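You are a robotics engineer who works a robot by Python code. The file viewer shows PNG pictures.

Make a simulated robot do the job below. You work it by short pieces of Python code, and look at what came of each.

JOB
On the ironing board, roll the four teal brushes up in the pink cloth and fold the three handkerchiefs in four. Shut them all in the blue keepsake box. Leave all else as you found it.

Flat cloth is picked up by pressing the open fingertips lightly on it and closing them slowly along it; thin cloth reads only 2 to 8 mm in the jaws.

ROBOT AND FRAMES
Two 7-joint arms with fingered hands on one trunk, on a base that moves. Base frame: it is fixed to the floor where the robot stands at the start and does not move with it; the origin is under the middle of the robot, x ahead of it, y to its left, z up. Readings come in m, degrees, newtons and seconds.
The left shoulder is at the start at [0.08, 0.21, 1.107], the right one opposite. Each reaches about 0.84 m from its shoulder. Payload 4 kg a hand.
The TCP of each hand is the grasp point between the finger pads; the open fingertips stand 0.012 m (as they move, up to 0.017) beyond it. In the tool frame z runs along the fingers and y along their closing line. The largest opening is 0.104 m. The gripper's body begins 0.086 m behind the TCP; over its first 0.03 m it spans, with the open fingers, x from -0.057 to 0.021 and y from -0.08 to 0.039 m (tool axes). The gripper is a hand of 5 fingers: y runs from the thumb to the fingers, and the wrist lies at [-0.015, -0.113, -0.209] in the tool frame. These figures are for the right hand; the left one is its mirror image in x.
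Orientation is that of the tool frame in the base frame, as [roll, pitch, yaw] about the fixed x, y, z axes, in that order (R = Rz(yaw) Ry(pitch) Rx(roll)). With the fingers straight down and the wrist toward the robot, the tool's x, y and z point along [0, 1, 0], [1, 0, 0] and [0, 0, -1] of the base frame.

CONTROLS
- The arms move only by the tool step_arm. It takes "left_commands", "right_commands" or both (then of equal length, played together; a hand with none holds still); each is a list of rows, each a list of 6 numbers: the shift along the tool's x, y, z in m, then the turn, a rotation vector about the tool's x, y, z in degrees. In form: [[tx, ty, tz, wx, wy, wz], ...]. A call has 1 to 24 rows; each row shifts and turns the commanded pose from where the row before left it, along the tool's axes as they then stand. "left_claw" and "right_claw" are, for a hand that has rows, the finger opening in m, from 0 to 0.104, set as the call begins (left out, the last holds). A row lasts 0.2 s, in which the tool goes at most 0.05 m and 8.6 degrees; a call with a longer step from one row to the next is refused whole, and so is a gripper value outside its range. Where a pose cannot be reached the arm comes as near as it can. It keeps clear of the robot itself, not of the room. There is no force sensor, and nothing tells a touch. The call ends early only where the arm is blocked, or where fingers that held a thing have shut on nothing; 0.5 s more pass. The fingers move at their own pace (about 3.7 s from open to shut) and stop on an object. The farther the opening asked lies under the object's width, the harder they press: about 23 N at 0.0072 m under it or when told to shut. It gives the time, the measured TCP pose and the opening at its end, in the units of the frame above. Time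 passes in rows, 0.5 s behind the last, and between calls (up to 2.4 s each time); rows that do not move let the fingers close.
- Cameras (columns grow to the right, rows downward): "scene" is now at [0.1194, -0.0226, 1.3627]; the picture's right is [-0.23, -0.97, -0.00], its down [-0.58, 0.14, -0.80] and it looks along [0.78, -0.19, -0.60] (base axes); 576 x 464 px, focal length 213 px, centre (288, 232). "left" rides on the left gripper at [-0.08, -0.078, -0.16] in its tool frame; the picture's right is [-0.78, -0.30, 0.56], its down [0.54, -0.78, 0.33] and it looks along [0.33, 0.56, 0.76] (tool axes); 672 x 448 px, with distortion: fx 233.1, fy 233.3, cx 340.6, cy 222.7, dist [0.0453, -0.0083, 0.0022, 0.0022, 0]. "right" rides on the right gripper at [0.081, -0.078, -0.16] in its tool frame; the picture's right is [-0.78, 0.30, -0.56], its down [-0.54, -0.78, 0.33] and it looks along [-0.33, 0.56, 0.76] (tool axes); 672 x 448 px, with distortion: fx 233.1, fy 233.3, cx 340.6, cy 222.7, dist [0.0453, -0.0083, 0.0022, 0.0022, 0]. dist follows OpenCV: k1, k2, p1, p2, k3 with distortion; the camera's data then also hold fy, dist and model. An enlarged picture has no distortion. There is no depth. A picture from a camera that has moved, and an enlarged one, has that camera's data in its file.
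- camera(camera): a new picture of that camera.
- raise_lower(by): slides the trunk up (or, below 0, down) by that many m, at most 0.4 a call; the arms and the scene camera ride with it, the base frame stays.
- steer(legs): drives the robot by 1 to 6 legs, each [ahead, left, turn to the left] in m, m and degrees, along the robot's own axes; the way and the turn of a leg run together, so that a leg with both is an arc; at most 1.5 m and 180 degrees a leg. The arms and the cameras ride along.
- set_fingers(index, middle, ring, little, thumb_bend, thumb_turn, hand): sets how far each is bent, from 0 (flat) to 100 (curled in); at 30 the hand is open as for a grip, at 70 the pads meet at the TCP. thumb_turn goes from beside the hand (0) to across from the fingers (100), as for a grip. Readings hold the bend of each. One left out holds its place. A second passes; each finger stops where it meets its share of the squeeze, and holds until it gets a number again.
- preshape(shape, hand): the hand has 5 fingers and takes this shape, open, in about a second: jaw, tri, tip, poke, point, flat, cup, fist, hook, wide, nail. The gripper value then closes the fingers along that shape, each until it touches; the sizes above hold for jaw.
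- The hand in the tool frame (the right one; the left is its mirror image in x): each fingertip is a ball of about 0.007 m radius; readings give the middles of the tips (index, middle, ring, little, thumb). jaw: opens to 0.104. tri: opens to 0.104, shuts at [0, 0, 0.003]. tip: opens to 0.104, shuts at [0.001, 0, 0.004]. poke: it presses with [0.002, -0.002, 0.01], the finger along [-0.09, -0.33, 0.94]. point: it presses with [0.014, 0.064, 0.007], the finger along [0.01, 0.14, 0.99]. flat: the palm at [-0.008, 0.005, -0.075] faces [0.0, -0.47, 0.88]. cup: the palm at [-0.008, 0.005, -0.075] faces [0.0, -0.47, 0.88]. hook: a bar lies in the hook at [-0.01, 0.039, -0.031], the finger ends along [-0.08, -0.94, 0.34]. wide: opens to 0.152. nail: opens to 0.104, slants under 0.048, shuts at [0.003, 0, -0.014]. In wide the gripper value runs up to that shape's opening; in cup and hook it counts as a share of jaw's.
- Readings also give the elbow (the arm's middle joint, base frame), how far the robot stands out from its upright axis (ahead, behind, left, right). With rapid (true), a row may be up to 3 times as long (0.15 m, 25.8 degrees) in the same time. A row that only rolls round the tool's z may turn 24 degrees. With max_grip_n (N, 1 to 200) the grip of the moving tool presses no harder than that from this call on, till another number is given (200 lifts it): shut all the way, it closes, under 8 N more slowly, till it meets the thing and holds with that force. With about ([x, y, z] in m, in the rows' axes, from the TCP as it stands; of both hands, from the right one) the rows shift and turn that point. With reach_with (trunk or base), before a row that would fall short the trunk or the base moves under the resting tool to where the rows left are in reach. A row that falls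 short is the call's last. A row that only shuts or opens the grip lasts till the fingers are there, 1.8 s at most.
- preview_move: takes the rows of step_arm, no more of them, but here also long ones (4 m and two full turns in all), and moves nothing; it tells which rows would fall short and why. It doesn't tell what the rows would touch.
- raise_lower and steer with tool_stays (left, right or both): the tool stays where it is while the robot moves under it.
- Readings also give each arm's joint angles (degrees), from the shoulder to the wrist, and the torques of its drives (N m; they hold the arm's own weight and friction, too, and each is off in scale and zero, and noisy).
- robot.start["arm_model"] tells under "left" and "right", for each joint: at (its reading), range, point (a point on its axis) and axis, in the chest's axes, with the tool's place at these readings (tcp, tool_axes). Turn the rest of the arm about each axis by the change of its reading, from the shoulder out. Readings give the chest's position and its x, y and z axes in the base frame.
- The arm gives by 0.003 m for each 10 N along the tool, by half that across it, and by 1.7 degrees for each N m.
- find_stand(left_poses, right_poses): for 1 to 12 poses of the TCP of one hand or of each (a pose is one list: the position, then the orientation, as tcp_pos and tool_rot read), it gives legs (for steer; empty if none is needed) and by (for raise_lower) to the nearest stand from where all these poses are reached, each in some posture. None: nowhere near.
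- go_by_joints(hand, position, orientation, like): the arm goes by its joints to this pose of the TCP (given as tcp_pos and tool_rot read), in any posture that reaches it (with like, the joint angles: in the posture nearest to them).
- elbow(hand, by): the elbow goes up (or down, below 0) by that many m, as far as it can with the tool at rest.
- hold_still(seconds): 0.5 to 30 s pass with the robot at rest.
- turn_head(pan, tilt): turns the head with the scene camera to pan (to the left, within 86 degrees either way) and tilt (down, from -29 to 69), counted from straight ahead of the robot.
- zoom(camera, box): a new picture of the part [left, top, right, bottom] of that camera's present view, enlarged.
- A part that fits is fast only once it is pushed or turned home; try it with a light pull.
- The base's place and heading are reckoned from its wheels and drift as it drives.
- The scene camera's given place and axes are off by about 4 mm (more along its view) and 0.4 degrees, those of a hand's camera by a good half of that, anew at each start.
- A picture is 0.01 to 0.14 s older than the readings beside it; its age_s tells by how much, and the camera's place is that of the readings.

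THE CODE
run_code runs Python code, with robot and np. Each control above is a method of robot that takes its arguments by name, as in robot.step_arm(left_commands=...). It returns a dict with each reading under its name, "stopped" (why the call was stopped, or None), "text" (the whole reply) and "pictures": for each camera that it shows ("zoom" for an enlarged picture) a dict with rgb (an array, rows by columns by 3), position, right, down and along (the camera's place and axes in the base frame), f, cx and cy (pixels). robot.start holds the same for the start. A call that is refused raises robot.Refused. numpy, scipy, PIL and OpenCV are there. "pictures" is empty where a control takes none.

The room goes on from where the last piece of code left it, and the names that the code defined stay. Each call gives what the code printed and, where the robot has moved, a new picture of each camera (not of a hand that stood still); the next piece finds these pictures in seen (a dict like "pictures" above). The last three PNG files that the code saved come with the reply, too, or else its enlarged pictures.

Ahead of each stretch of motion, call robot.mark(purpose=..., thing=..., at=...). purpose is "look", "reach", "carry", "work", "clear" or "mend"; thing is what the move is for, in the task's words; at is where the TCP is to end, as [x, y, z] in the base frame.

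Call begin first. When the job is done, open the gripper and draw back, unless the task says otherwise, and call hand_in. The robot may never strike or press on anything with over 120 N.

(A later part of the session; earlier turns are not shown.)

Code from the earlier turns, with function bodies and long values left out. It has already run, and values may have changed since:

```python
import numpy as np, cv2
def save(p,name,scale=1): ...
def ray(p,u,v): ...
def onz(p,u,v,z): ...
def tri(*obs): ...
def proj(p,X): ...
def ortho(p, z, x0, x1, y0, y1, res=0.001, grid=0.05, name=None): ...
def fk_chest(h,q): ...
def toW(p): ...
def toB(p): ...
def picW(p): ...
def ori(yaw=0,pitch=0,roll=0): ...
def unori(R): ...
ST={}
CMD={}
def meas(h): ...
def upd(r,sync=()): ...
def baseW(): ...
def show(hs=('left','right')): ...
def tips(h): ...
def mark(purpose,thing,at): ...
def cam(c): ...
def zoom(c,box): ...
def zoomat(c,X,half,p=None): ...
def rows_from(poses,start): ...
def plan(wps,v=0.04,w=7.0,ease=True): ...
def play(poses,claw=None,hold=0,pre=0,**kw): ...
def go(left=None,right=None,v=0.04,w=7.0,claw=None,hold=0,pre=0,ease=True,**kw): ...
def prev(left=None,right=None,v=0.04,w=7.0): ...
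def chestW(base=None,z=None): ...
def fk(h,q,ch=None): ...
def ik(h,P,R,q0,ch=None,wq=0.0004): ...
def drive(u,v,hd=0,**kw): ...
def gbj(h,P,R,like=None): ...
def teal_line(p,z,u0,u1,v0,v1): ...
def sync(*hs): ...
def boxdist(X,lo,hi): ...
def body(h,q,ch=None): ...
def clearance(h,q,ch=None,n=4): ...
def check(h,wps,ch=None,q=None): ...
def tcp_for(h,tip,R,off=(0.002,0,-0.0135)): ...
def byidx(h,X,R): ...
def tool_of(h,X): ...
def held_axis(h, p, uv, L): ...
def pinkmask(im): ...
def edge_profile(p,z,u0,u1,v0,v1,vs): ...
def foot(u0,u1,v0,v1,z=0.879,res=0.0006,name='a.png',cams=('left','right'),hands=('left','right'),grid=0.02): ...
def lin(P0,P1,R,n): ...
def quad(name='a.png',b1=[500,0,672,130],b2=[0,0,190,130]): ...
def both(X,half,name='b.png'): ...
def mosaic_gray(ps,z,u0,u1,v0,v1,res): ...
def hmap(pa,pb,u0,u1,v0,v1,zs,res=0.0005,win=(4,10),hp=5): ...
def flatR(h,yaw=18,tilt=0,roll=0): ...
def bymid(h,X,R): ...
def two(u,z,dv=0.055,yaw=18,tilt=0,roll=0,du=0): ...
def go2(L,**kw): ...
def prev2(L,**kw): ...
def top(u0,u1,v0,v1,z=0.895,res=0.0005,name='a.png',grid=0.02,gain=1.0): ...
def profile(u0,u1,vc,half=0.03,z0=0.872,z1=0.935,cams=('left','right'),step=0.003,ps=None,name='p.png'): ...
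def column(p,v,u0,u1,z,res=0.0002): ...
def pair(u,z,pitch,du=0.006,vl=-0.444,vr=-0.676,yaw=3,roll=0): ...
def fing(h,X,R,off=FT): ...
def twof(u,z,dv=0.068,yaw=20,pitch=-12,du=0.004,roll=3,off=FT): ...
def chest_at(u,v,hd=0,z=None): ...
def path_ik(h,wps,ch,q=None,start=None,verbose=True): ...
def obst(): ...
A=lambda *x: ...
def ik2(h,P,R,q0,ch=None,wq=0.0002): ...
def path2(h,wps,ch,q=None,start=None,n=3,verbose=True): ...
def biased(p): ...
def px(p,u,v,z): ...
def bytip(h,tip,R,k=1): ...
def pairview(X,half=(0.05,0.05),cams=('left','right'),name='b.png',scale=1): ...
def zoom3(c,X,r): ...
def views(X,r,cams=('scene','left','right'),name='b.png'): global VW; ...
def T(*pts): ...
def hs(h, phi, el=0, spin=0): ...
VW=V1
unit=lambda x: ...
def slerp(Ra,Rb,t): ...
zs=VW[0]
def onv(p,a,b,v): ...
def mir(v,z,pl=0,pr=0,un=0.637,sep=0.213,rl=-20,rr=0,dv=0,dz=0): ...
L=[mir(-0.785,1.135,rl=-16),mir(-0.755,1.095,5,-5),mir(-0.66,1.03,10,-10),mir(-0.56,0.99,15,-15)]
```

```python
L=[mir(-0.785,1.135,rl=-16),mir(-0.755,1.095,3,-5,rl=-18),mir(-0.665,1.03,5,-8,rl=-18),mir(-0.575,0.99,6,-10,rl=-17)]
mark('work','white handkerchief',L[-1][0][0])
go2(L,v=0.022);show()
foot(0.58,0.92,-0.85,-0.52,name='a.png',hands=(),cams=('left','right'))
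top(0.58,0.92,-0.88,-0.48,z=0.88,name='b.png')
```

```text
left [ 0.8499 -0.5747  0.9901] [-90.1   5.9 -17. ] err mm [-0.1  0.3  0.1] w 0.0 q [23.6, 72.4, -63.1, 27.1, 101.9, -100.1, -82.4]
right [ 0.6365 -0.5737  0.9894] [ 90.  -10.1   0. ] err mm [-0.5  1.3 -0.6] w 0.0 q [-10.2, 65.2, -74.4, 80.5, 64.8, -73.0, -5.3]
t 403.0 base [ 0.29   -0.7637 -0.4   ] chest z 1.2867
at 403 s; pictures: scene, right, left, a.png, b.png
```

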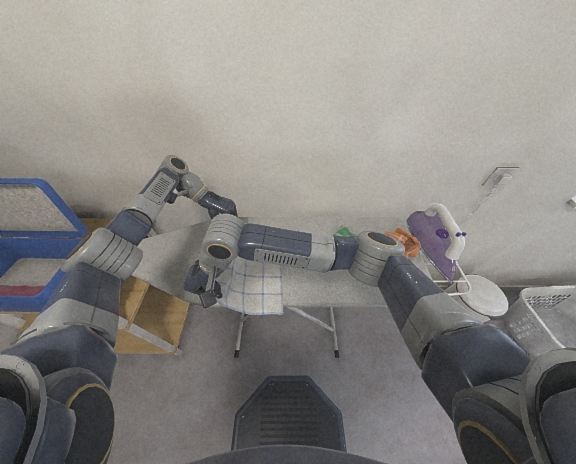

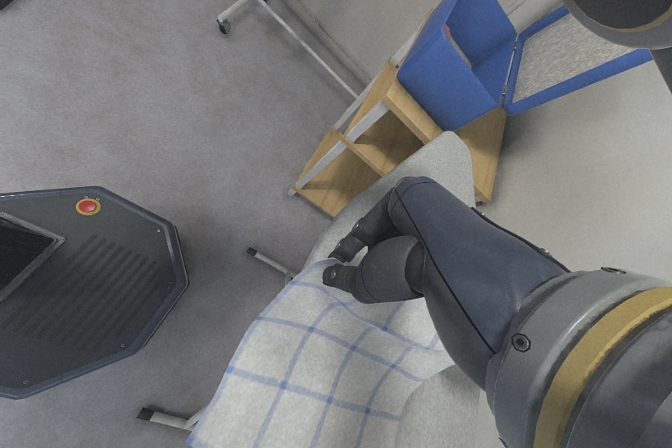

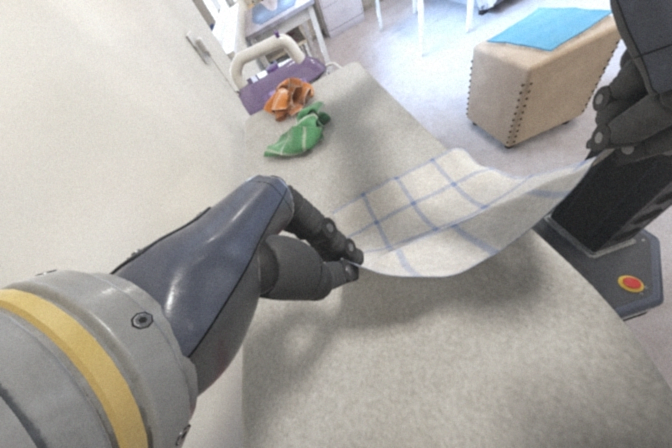

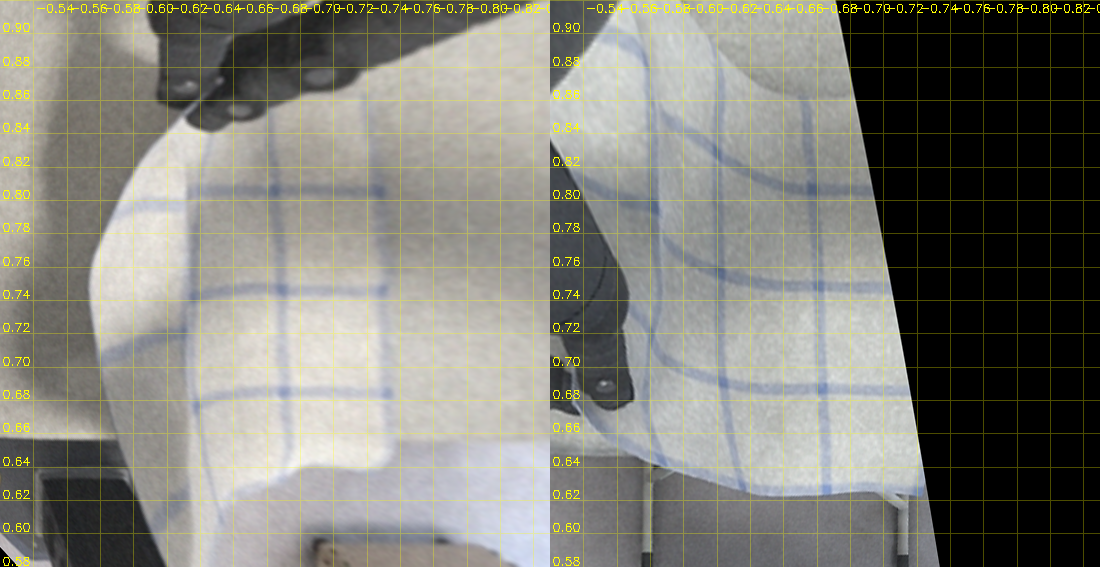

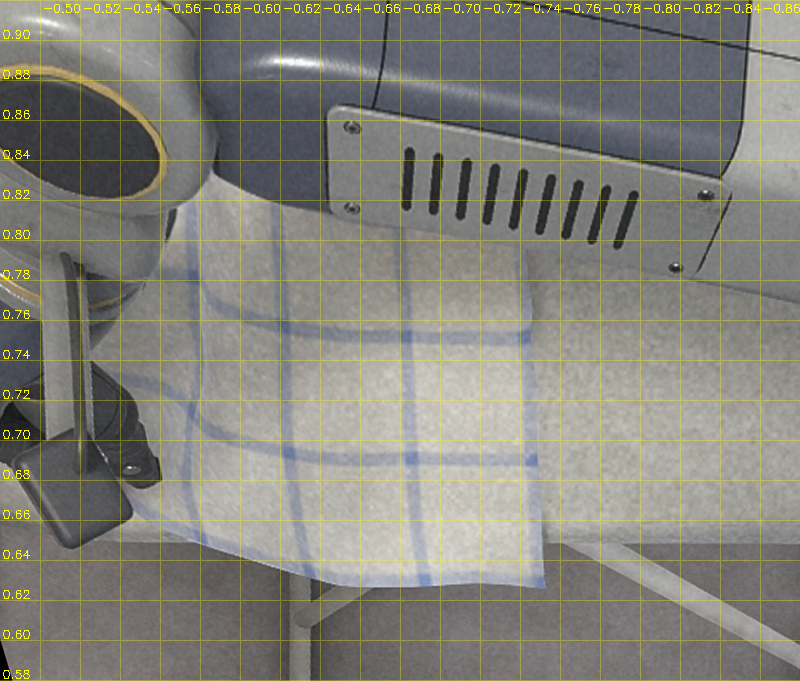

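```python
L=[mir(-0.63,0.983,-5,5,sep=0.218,dv=0.004,rl=-18),mir(-0.69,0.958,-17,20,sep=0.219,dv=0.009,rl=-16),mir(-0.724,0.922,-25,28,sep=0.219,dv=0.012,rl=-12)]
path2('left',[a for a,b in L],None,start=CMD['left'],n=1);path2('right',[b for a,b in L],None,start=CMD['right'],n=1)
mark('work','white handkerchief',A(0.856,-0.718,0.899))
go2(L,v=0.018,w=5);show()
foot(0.58,0.92,-0.82,-0.56,name='a.png',hands=(),cams=('left','right'))
top(0.58,0.92,-0.88,-0.48,z=0.88,name='b.png')
```

```text
left [ 0.855 -0.626  0.983] e 0.0 margin 26 q [  16.   83. -104.   28.  134.  -87.  -76.] el [ 0.65 -0.45  1.26] [(0.118, 'wrist', 'wall')]
   left [ 0.856 -0.681  0.958] e 0.0 margin 26 q [   5.   84. -109.   28.  128.  -81.  -66.] el [ 0.67 -0.5   1.26] [(0.096, 'hand', 'board')]
   left [ 0.856 -0.712  0.922] e 0.0001 margin 23 q [  -3.   81. -113.   25.  124.  -76.  -61.] el [ 0.67 -0.55  1.25] [(0.054, 'hand', 'board')]
   right [ 0.637 -0.63   0.983] e 0.0 margin 46 q [ 11.  45. -70.  97.  59. -69. -20.] el [ 0.57 -1.03  1.07] [(0.127, 'hand', 'board')]
   right [ 0.637 -0.69   0.958] e 0.0 margin 44 q [ 38.  21. -71. 102.  65. -71. -52.] el [ 0.44 -1.05  1.  ] [(0.089, 'hand', 'board')]
   right [ 0.637 -0.724  0.922] e 0.0 margin 34 q [ 51.   5. -65.  97.  68. -81. -76.] el [ 0.37 -1.    0.99] [(0.046, 'hand', 'board')]
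left [ 0.8549 -0.7115  0.9225] [-90.2 -24.8 -11.9] err mm [-1.1  0.5  0.5] w 0.0 q [-0.6, 73.0, -76.4, 27.7, 85.9, -83.9, -58.2]
right [ 0.6366 -0.7235  0.922 ] [90.  27.9  0.1] err mm [-0.4  0.5  0. ] w 0.0 q [62.6, 28.9, -98.3, 97.2, 86.5, -57.3, -69.3]
t 406.3 base [ 0.2901 -0.7637 -0.4   ] chest z 1.2864
at 406 s; pictures: scene, right, left, a.png, b.png
```

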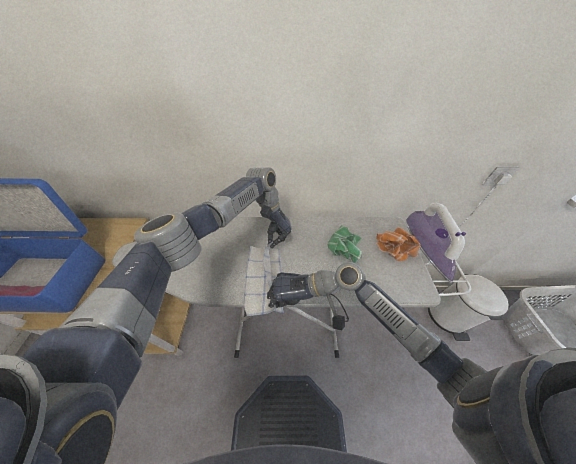

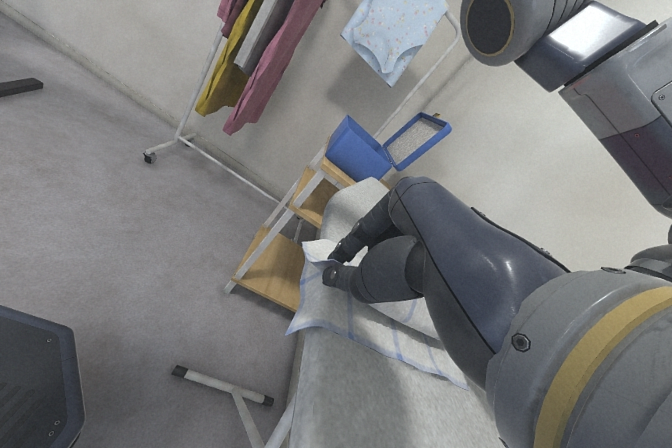

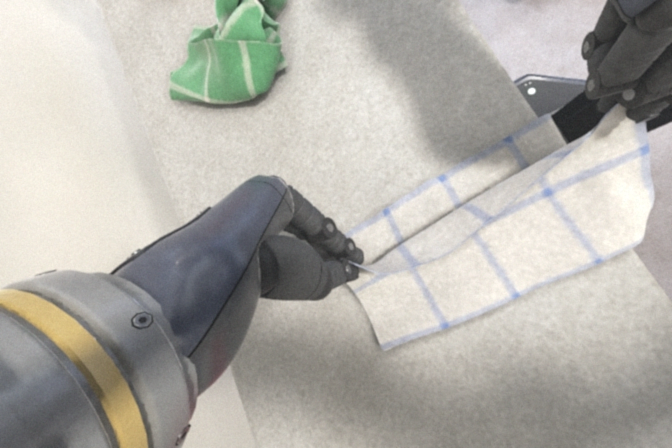

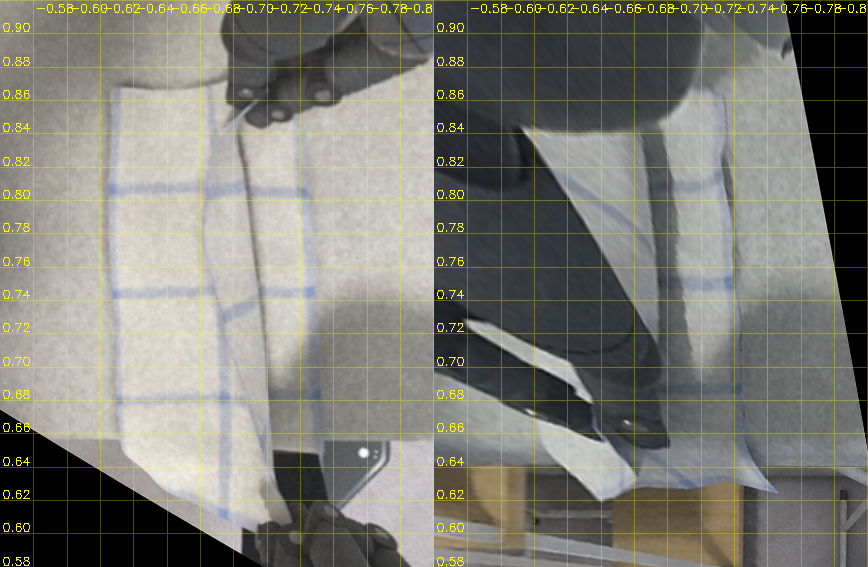

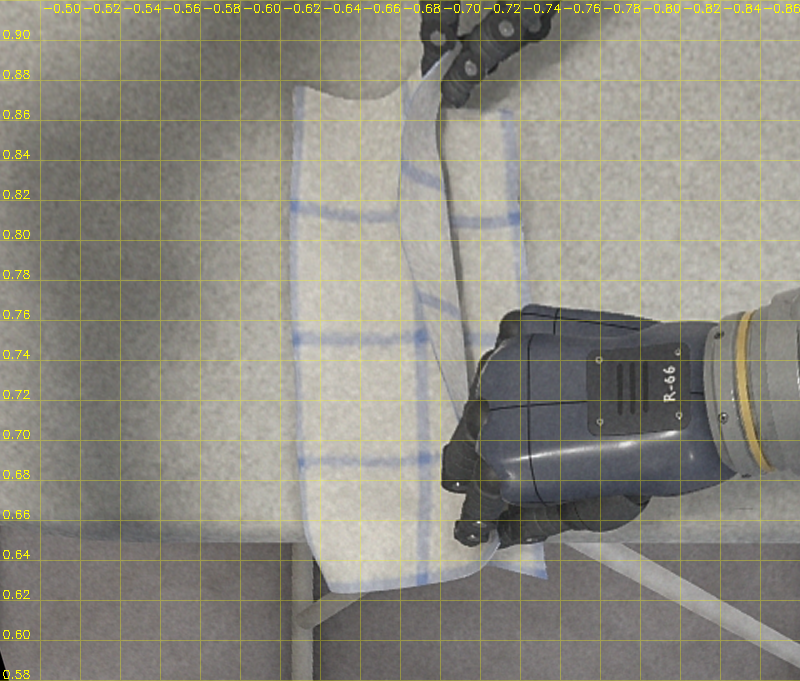

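```python
L=[((A(0.857,-0.726,0.925),ori(-40,-22,-5)),(A(0.637,-0.735,0.922),ori(90,35,0)))]
path2('left',[a for a,b in L],None,start=CMD['left'],n=3);path2('right',[b for a,b in L],None,start=CMD['right'],n=1)
go2(L,v=0.018,w=6);show()
top(0.58,0.92,-0.88,-0.48,z=0.88,name='b.png')
views([0.80,-0.71,0.90],np.array([0.08,0.05,0.03]),('scene','left'),'a.png')
```

```text
left [ 0.857 -0.726  0.925] e 0.0 margin 45 q [ 12.  69. -80.  53.  71. -70.   2.] el [ 0.64 -0.48  1.18] [(0.06, 'hand', 'board')]
   right [ 0.637 -0.735  0.922] e 0.0 margin 36 q [  71.   25. -100.   93.   95.  -62.  -82.] el [ 0.39 -1.1   1.02] [(0.04, 'hand', 'board')]
left [ 0.8564 -0.7253  0.926 ] [-40.  -21.8  -4.8] err mm [-0.6  0.7  1. ] w 0.0 q [13.2, 70.7, -83.1, 54.7, 74.1, -68.8, 2.9]
right [ 0.6361 -0.7356  0.9217] [89.9 34.9  0.2] err mm [-0.9 -0.6 -0.3] w 0.0 q [71.6, 25.6, -101.1, 94.0, 95.1, -61.1, -81.1]
t 408.7 base [ 0.2901 -0.7637 -0.4   ] chest z 1.286
offsets [  0 576]
at 409 s; pictures: scene, right, left, b.png, a.png
```

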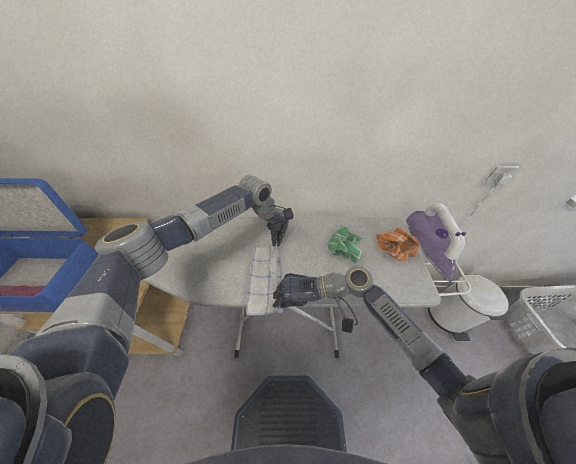

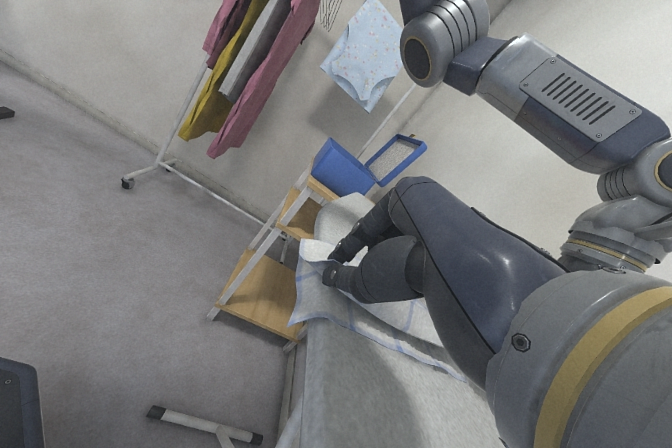

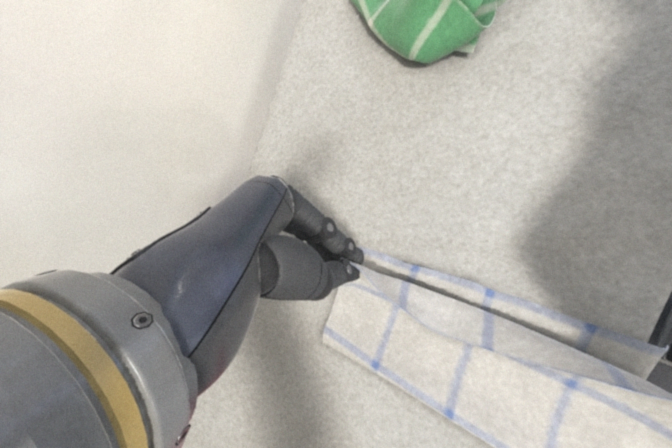

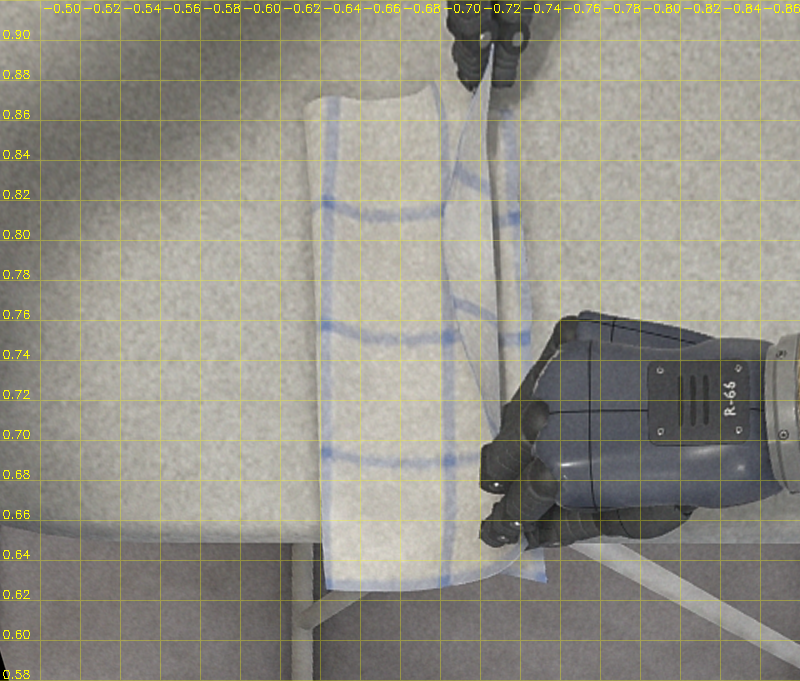

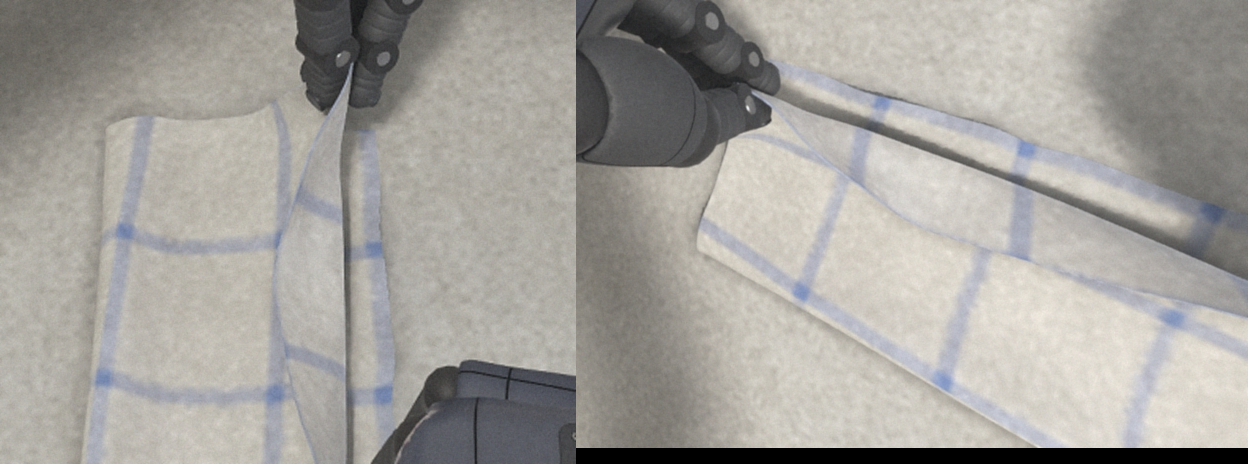

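```python
L=[((A(0.855,-0.719,0.901),ori(-45,-22,-8)),(A(0.640,-0.734,0.898),ori(90,35,0)))]
go2(L,v=0.008,w=6)
top(0.58,0.92,-0.88,-0.48,z=0.88,name='c.png')
mark('clear','white handkerchief',A(0.86,-0.722,0.93))
play({'left':lin(A(0.855,-0.719,0.901),A(0.857,-0.720,0.907),ori(-45,-22,-8),4)},claw={'left':0.03})
go(left=[(A(0.862,-0.722,0.94),ori(-45,-15,-5))],v=0.015)
show()
top(0.58,0.92,-0.88,-0.48,z=0.88,name='b.png')
views([0.78,-0.71,0.89],np.array([0.10,0.05,0.02]),('scene','left'),'a.png')
```

```text
left [ 0.8609 -0.7212  0.9405] [-45.1 -15.   -5.3] err mm [-1.1  0.8  0.5] w 0.0301 q [18.6, 69.8, -82.0, 60.7, 74.6, -65.1, -2.9]
right [ 0.6392 -0.7345  0.8981] [89.9 34.9  0.2] err mm [-0.8 -0.5  0.1] w 0.0 q [71.0, 23.9, -100.8, 89.2, 95.6, -61.3, -85.8]
t 413.2 base [ 0.2901 -0.7637 -0.4   ] chest z 1.2867
offsets [  0 576]
at 413 s; pictures: scene, right, left, c.png, b.png, a.png
```

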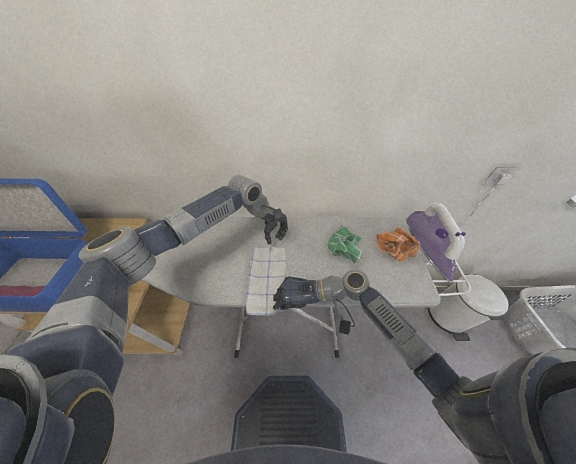

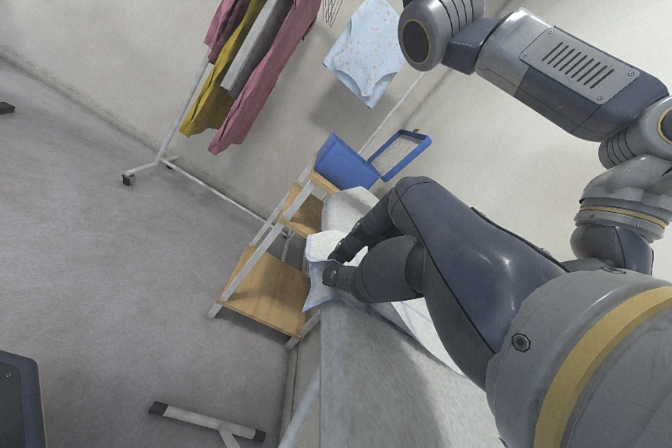

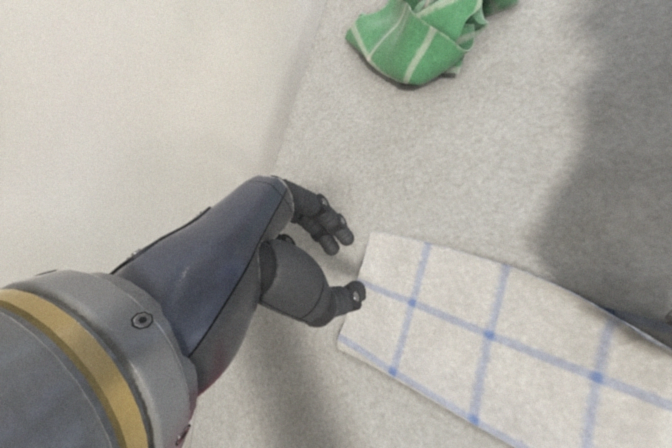

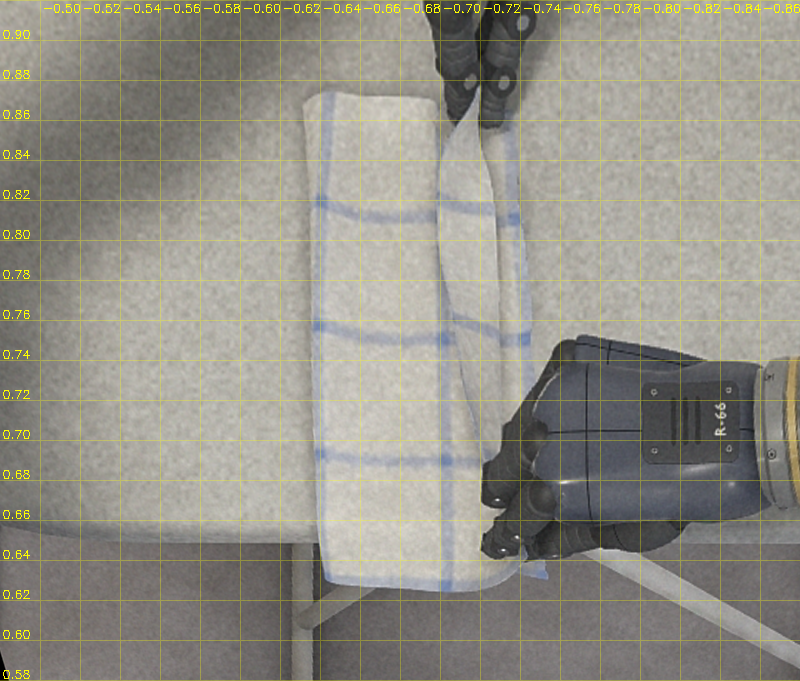

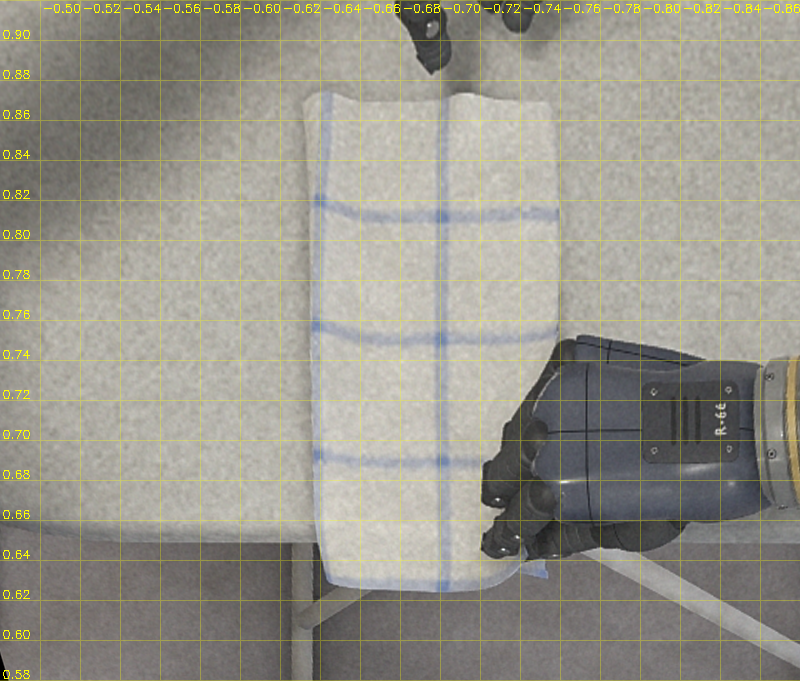

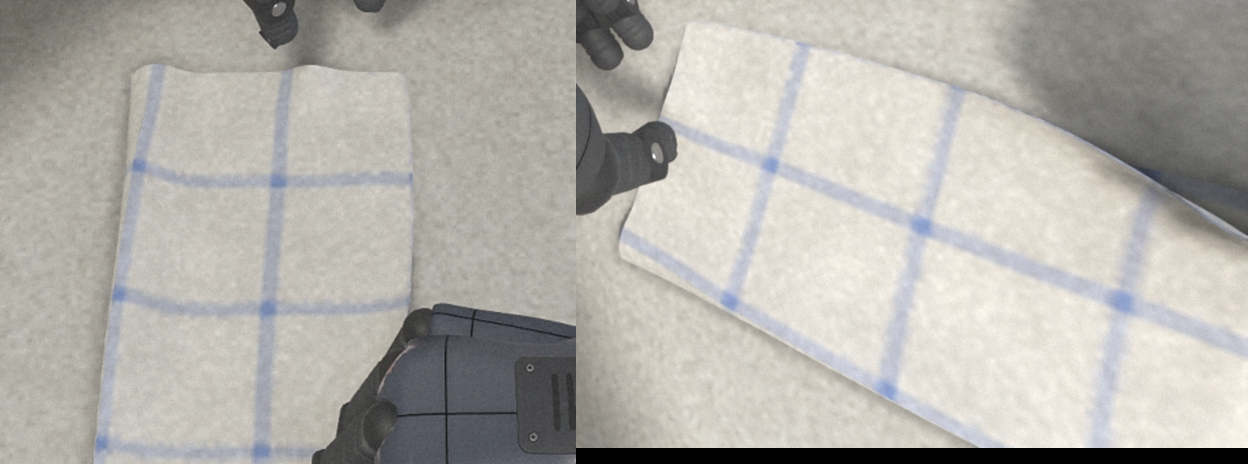

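```python
mark('clear','white handkerchief',A(0.72,-0.93,1.0))
play({'right':lin(A(0.640,-0.734,0.898),A(0.640,-0.738,0.906),ori(90,35,0),4)},claw={'right':0.025})
L=[((A(0.85,-0.71,0.965),ori(-35,-10,-3)),(A(0.632,-0.775,0.935),ori(88,30,0))),
   ((A(0.78,-0.68,0.985),ori(-15,10,0)),(A(0.66,-0.86,0.985),ori(60,15,0))),
   ((A(0.745,-0.67,0.98),ori(-5,20,0)),(A(0.73,-0.93,1.0),ori(35,5,0)))]
go2(L,v=[0.02,0.035,0.035])
mark('reach','white handkerchief',A(0.643,-0.695,0.888))
drive(0.15,-0.762,0)
show()
top(0.58,0.92,-0.88,-0.48,z=0.882,name='b.png')
foot(0.58,0.92,-0.82,-0.56,z=0.882,name='a.png',hands=(),cams=('left','right'))
```

```text
left [ 0.6048 -0.6661  0.9808] [-4.7 20.  -0. ] err mm [0. 0. 0.] w 0.0301 q [56.6, 46.6, -111.2, 121.0, -9.2, -73.3, 69.3]
right [ 0.5914 -0.9253  0.9997] [35.4  5.2  0.1] err mm [0. 0. 0.] w 0.0254 q [73.6, 44.7, -85.2, 117.5, 50.4, -70.1, -1.5]
t 419.9 base [ 0.1496 -0.7601  0.6   ] chest z 1.2868
at 420 s; pictures: scene, right, left, b.png, a.png
```

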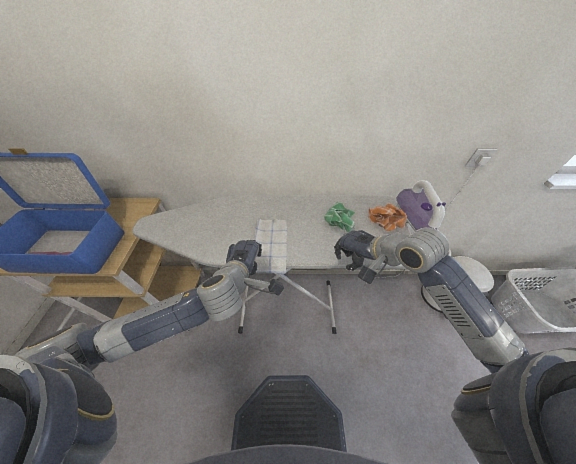

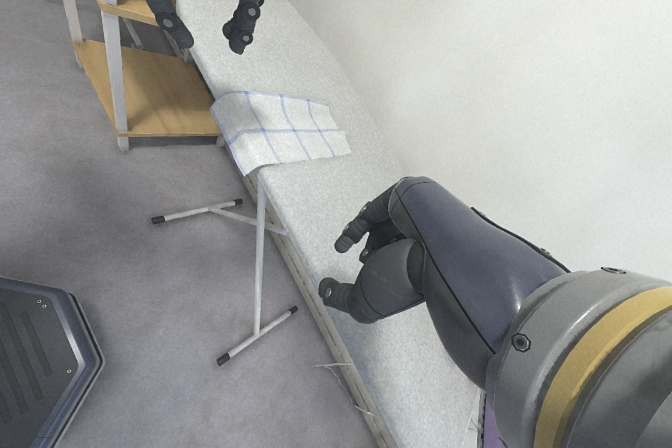

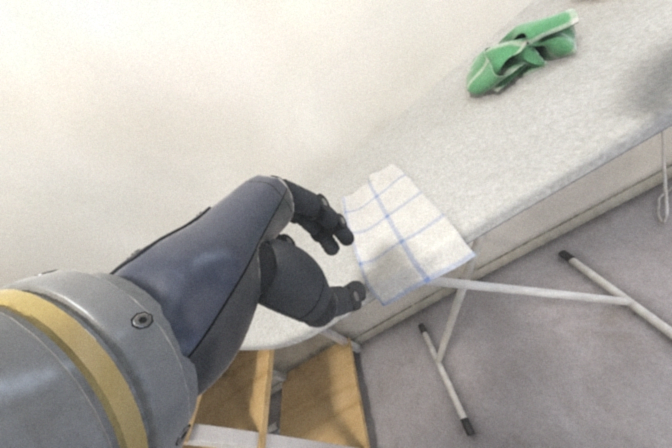

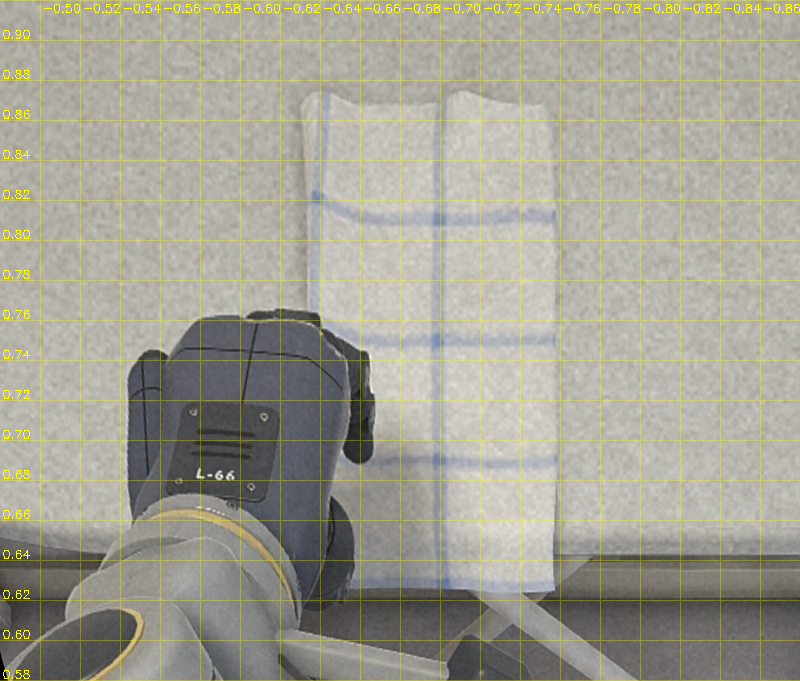

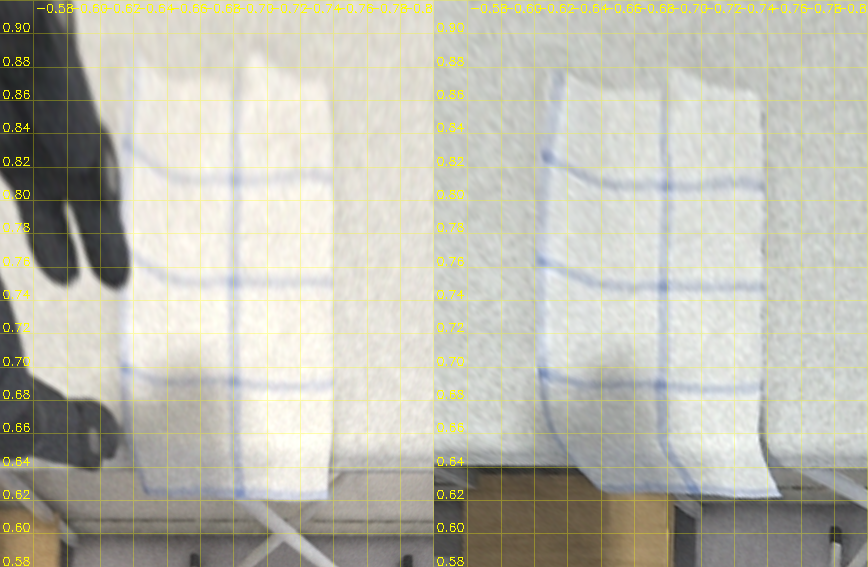

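```python
views([0.645,-0.695,0.875],np.array([0.035,0.07,0.015]),('left','right'),'a.png')
```

```text
offsets [  0 672]
at 420 s; pictures: a.png
```

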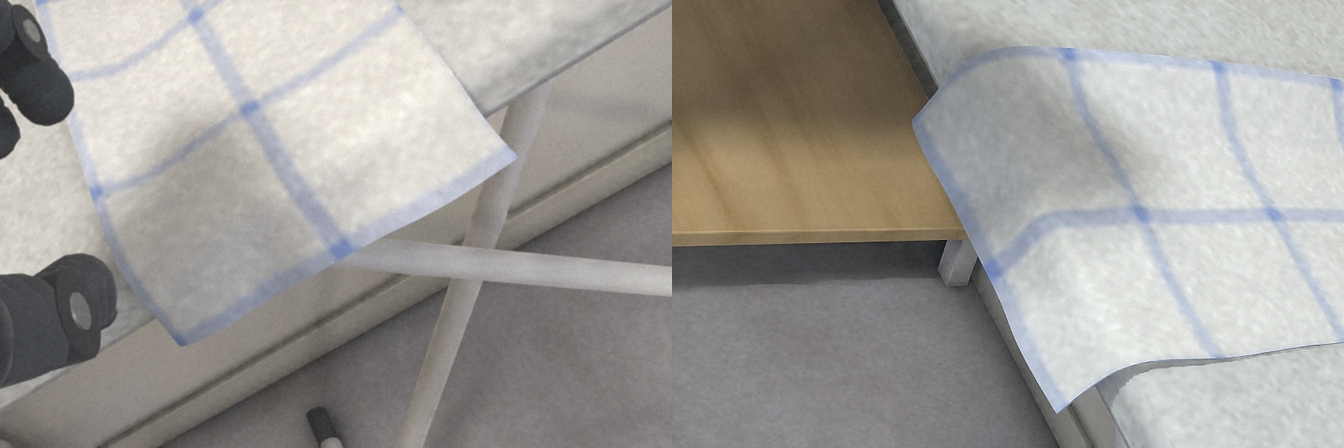

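```python
for nm,a,b in[('left',(184,345),(913,121)),('mid',(345,254),(990,272)),('right',(517,156),(1058,412)),('x1',(250,108),(1138,215)),('fold1',(97,192),(1068,55))]: print(nm,T(a,b))
zl,zr=VW[0]
for nm,p,pts in(('left',zl,[(0,412),(120,340),(600,45),(670,7)]),('right',zr,[(880-672,0),(930-672,85),(1140-672,447)])):
    for z in(0.866,0.858): print(nm,z,[onz(p,a,b,z).round(3)[:2].tolist() for a,b in pts])
```

```text
left (array([ 0.6391, -0.6392,  0.8598]), 0.0005)
mid (array([ 0.6383, -0.7004,  0.8587]), 0.0005)
right (array([ 0.6338, -0.7581,  0.8633]), 0.0003)
x1 (array([ 0.6834, -0.7019,  0.8884]), 0.0003)
fold1 (array([ 0.6837, -0.6417,  0.8962]), 0.0001)
left 0.866 [[0.649, -0.566], [0.649, -0.62], [0.649, -0.796], [0.648, -0.816]]
left 0.858 [[0.655, -0.56], [0.655, -0.616], [0.655, -0.798], [0.653, -0.818]]
right 0.866 [[0.647, -0.593], [0.648, -0.629], [0.653, -0.777]]
right 0.858 [[0.652, -0.584], [0.653, -0.621], [0.659, -0.773]]
at 420 s; pictures: none, as the robot has not moved
```

```python
R2=ori(0,56,0)
def bythumb(h,tip,R,w):
    off=A(0,-(w/2+0.0082),0.003);return (np.array(tip,float)-R@off,R)
def scoop_wps(h,v,R=R2,w=0.065,ue=0.652,ze=0.856):
    return [bythumb(h,p,R,w) for p in([ue-0.03,v,ze-0.013],[ue-0.003,v,ze-0.015],[ue-0.009,v,ze-0.005],[ue-0.016,v,ze+0.004],[ue-0.016,v,ze+0.013],[ue-0.010,v,ze+0.025])]
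wp=[(A(0.61,-0.69,0.91),ori(0,45,0))]+scoop_wps('left',-0.698)
path2('left',wp,None,start=CMD['left'],n=1);prev(left=wp)
upd(robot.preshape(shape='tip',hand='left'))
go(left=wp,v=[0.03,0.02,0.009,0.006,0.006,0.006,0.006],w=6,claw={'left':0.065});show(['left']);print(tips('left')[[0,4]].round(4))
views([0.645,-0.698,0.885],np.array([0.035,0.06,0.02]),('left','right'),'a.png')
```

```text
left [ 0.61 -0.69  0.91] e 0.0001 margin 13 q [  51.   38. -134.   97.  -57.  -78.  108.] el [ 0.34 -0.39  1.06] [(0.081, 'hand', 'board')]
   left [ 0.642 -0.698  0.878] e 0.0 margin 20 q [  52.   26. -127.   77.  -81.  -71.  120.] el [ 0.3  -0.43  1.02] [(0.042, 'hand', 'board')]
   left [ 0.669 -0.698  0.876] e 0.0 margin 29 q [  53.   22. -118.   73.  -87.  -62.  121.] el [ 0.29 -0.45  1.01] [(0.015, 'hand', 'board')]
   left [ 0.663 -0.698  0.886] e 0.0 margin 26 q [  56.   22. -121.   76.  -87.  -62.  119.] el [ 0.28 -0.44  1.01] [(0.021, 'hand', 'board')]
   left [ 0.656 -0.698  0.895] e 0.0 margin 23 q [  55.   25. -124.   80.  -83.  -65.  117.] el [ 0.29 -0.43  1.02] [(0.029, 'hand', 'board')]
   left [ 0.656 -0.698  0.904] e 0.0 margin 23 q [  55.   26. -124.   82.  -81.  -66.  116.] el [ 0.29 -0.43  1.02] [(0.031, 'hand', 'board')]
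   left [ 0.662 -0.698  0.916] e 0.0 margin 25 q [  56.   26. -122.   84.  -81.  -64.  113.] el [ 0.29 -0.43  1.02] [(0.031, 'hand', 'board')]
9 rows; every row is in reach
left fingertips at the last pose, as now bent (base frame): [[0.606, -0.769, 0.933], [0.608, -0.752, 0.932], [0.544, -0.729, 0.941], [0.539, -0.717, 0.944], [0.581, -0.758, 0.896]]
left [ 0.6629 -0.6983  0.916 ] [-0.2 56.1  0.4] err mm [ 0.6 -0.3 -0.4] w 0.0645 q [49.7, 30.3, -123.5, 83.8, -75.2, -69.9, 114.3]
t 425.0 base [ 0.1497 -0.7601  0.6   ] chest z 1.2868
[[ 0.6886 -0.6982  0.9468]
 [ 0.6423 -0.6986  0.8802]]
offsets [  0 672]
at 425 s; pictures: scene, left, a.png
```

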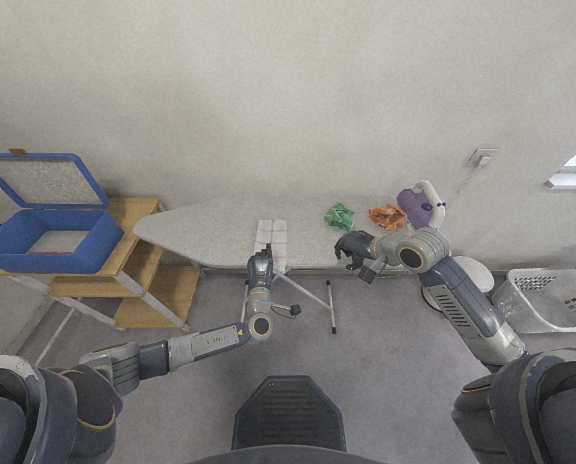

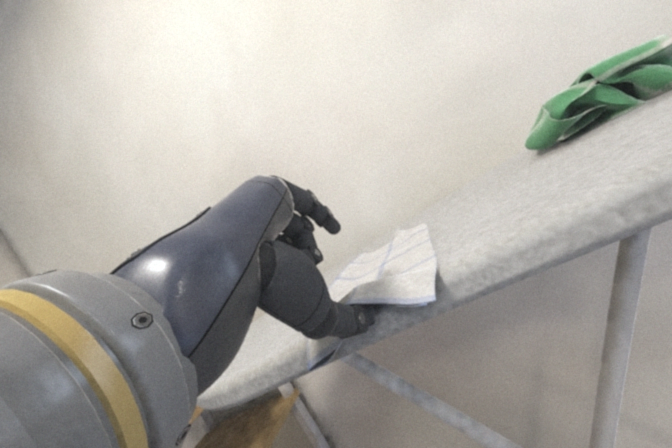

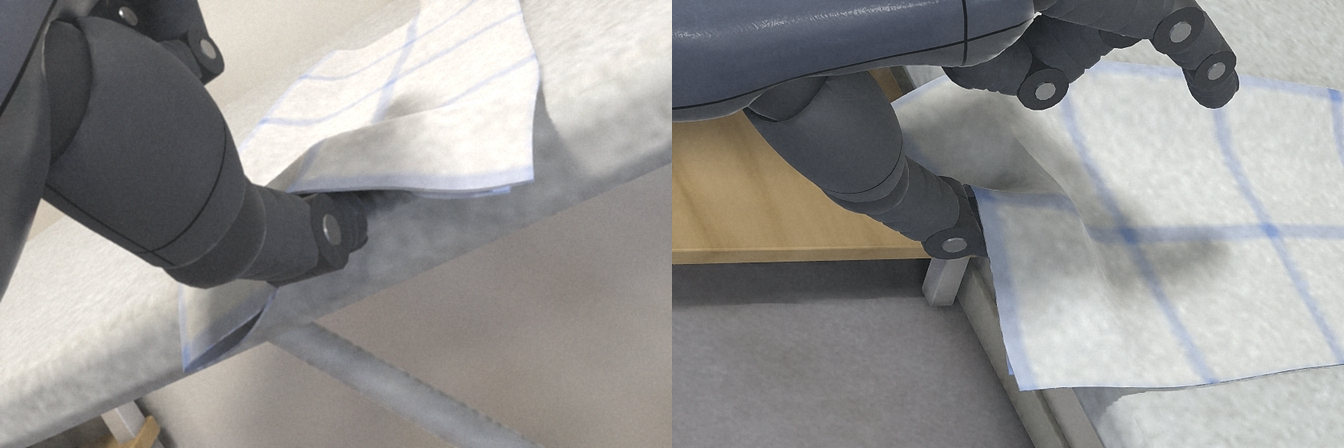

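```python
def close_on_thumb(h,shift=(0.002,0,0.003),f=15):
    P,R=CMD[h];w=ST[h+'_width'];th=P+R@A(0,-(w/2+0.0082),0.003)
    Pe=th+A(*shift)-R@A(0,-0.0085,0.003);n=int(np.ceil(w/0.0056))-1
    play({h:lin(P,Pe,R,n)},claw={h:0.0},hold=3,max_grip_n=f)
close_on_thumb('left');show(['left']);print(tips('left')[[0,4]].round(4))
views([0.645,-0.698,0.885],np.array([0.035,0.06,0.02]),('left','right'),'c.png')
mark('work','white handkerchief',A(0.73,-0.698,0.905))
wp=[(A(0.615,-0.698,0.915),ori(0,45,0)),(A(0.56,-0.698,0.945),ori(0,27,0))]
path2('left',wp,None,start=CMD['left'],n=2);r=prev(left=wp,v=0.015)
if 'every row' in r['text']:
    go(left=wp,v=0.015);show(['left'])
    top(0.52,0.86,-0.88,-0.48,z=0.882,name='b.png')
    views([0.65,-0.698,0.90],np.array([0.10,0.07,0.04]),('left','right'),'a.png')
```

```text
left [ 0.6468 -0.6987  0.8924] [-0.1 56.1  0.4] err mm [ 0.4 -0.7 -0.5] w 0.0 q [50.2, 28.9, -127.3, 80.3, -77.2, -72.7, 118.2]
t 428.3 base [ 0.1497 -0.7601  0.6   ] chest z 1.2868
[[ 0.652  -0.7011  0.8928]
 [ 0.6436 -0.6974  0.8805]]
offsets [  0 672]
   left [ 0.615 -0.698  0.915] e 0.0001 margin 15 q [  50.   37. -132.   97.  -58.  -77.  106.] el [ 0.34 -0.4   1.05] [(0.078, 'hand', 'board')]
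   left [ 0.56  -0.698  0.945] e 0.0 margin 19 q [  48.   42. -128.  117.  -32.  -86.   90.] el [ 0.36 -0.38  1.07] [(0.129, 'hand', 'board')]
9 rows; every row is in reach
left fingertips at the last pose, as now bent (base frame): [[0.494, -0.752, 0.942], [0.464, -0.738, 0.989], [0.459, -0.721, 0.994], [0.455, -0.71, 0.998], [0.481, -0.748, 0.936]]
left [ 0.5602 -0.6981  0.9449] [ 0.1 26.9  0. ] err mm [ 0.2 -0.1 -0.1] w 0.0 q [62.8, 32.0, -131.5, 117.3, -38.9, -78.6, 79.4]
t 430.6 base [ 0.1497 -0.7601  0.6   ] chest z 1.2865
offsets [  0 672]
at 431 s; pictures: scene, left, c.png, b.png, a.png
```

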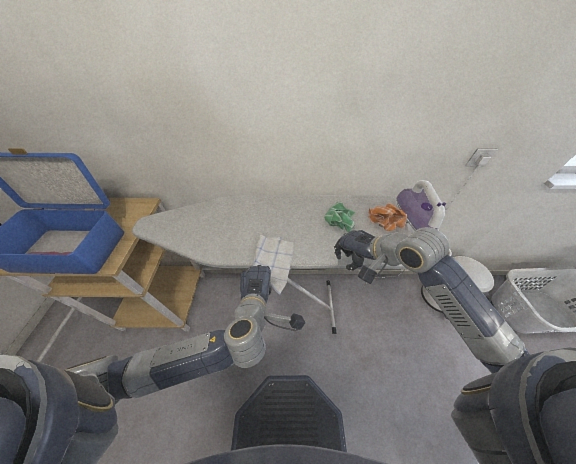

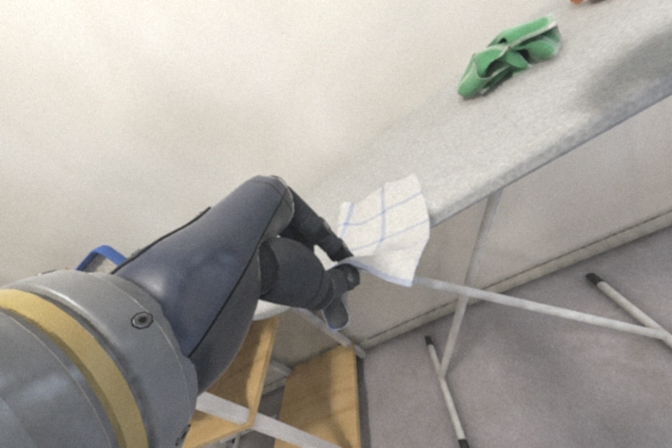

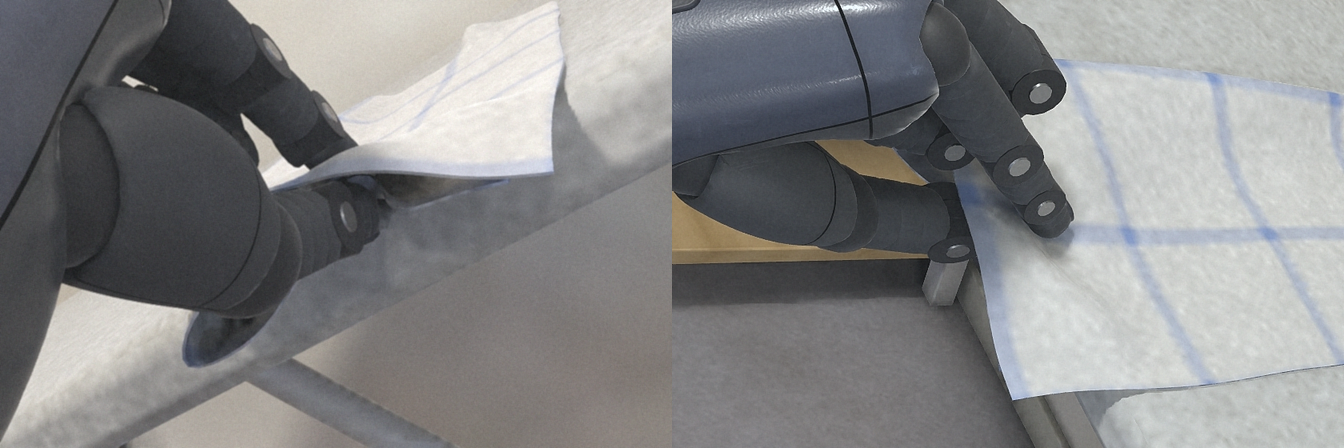

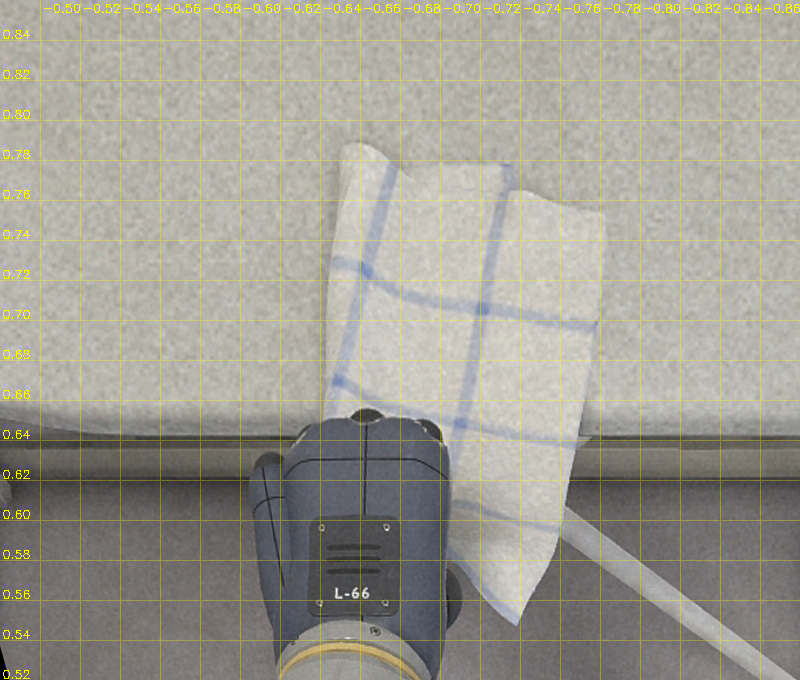

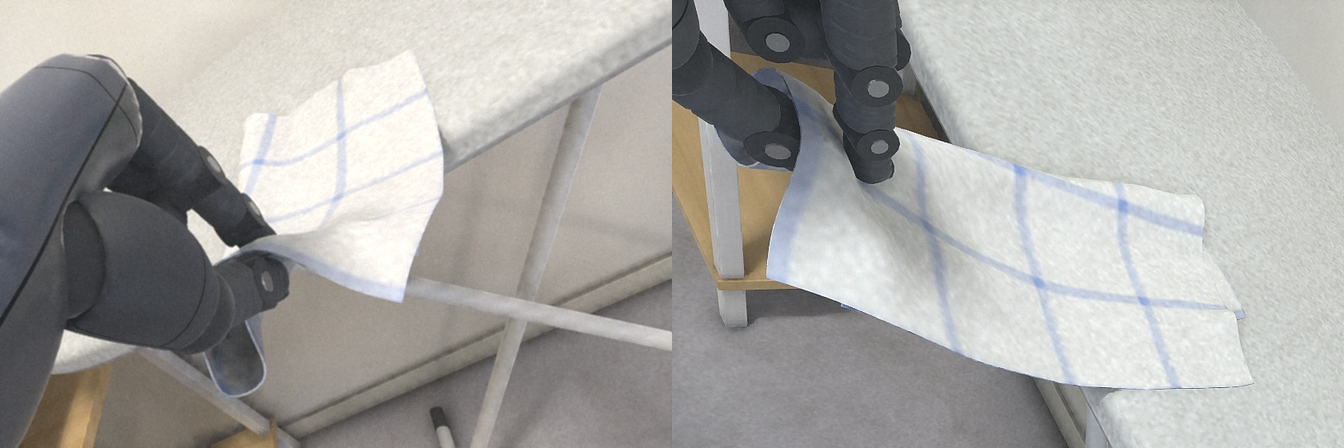

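```python
save(zoom('left',[290,230,430,345]),'a.png',1.5)
save(zoom3('right',A(0.60,-0.70,0.91),np.array([0.06,0.06,0.04])),'b.png',1.5)
views([0.66,-0.705,0.90],np.array([0.12,0.08,0.04]),('scene','right'),'c.png')
```

```text
offsets [  0 576]
at 431 s; pictures: a.png, b.png, c.png
```

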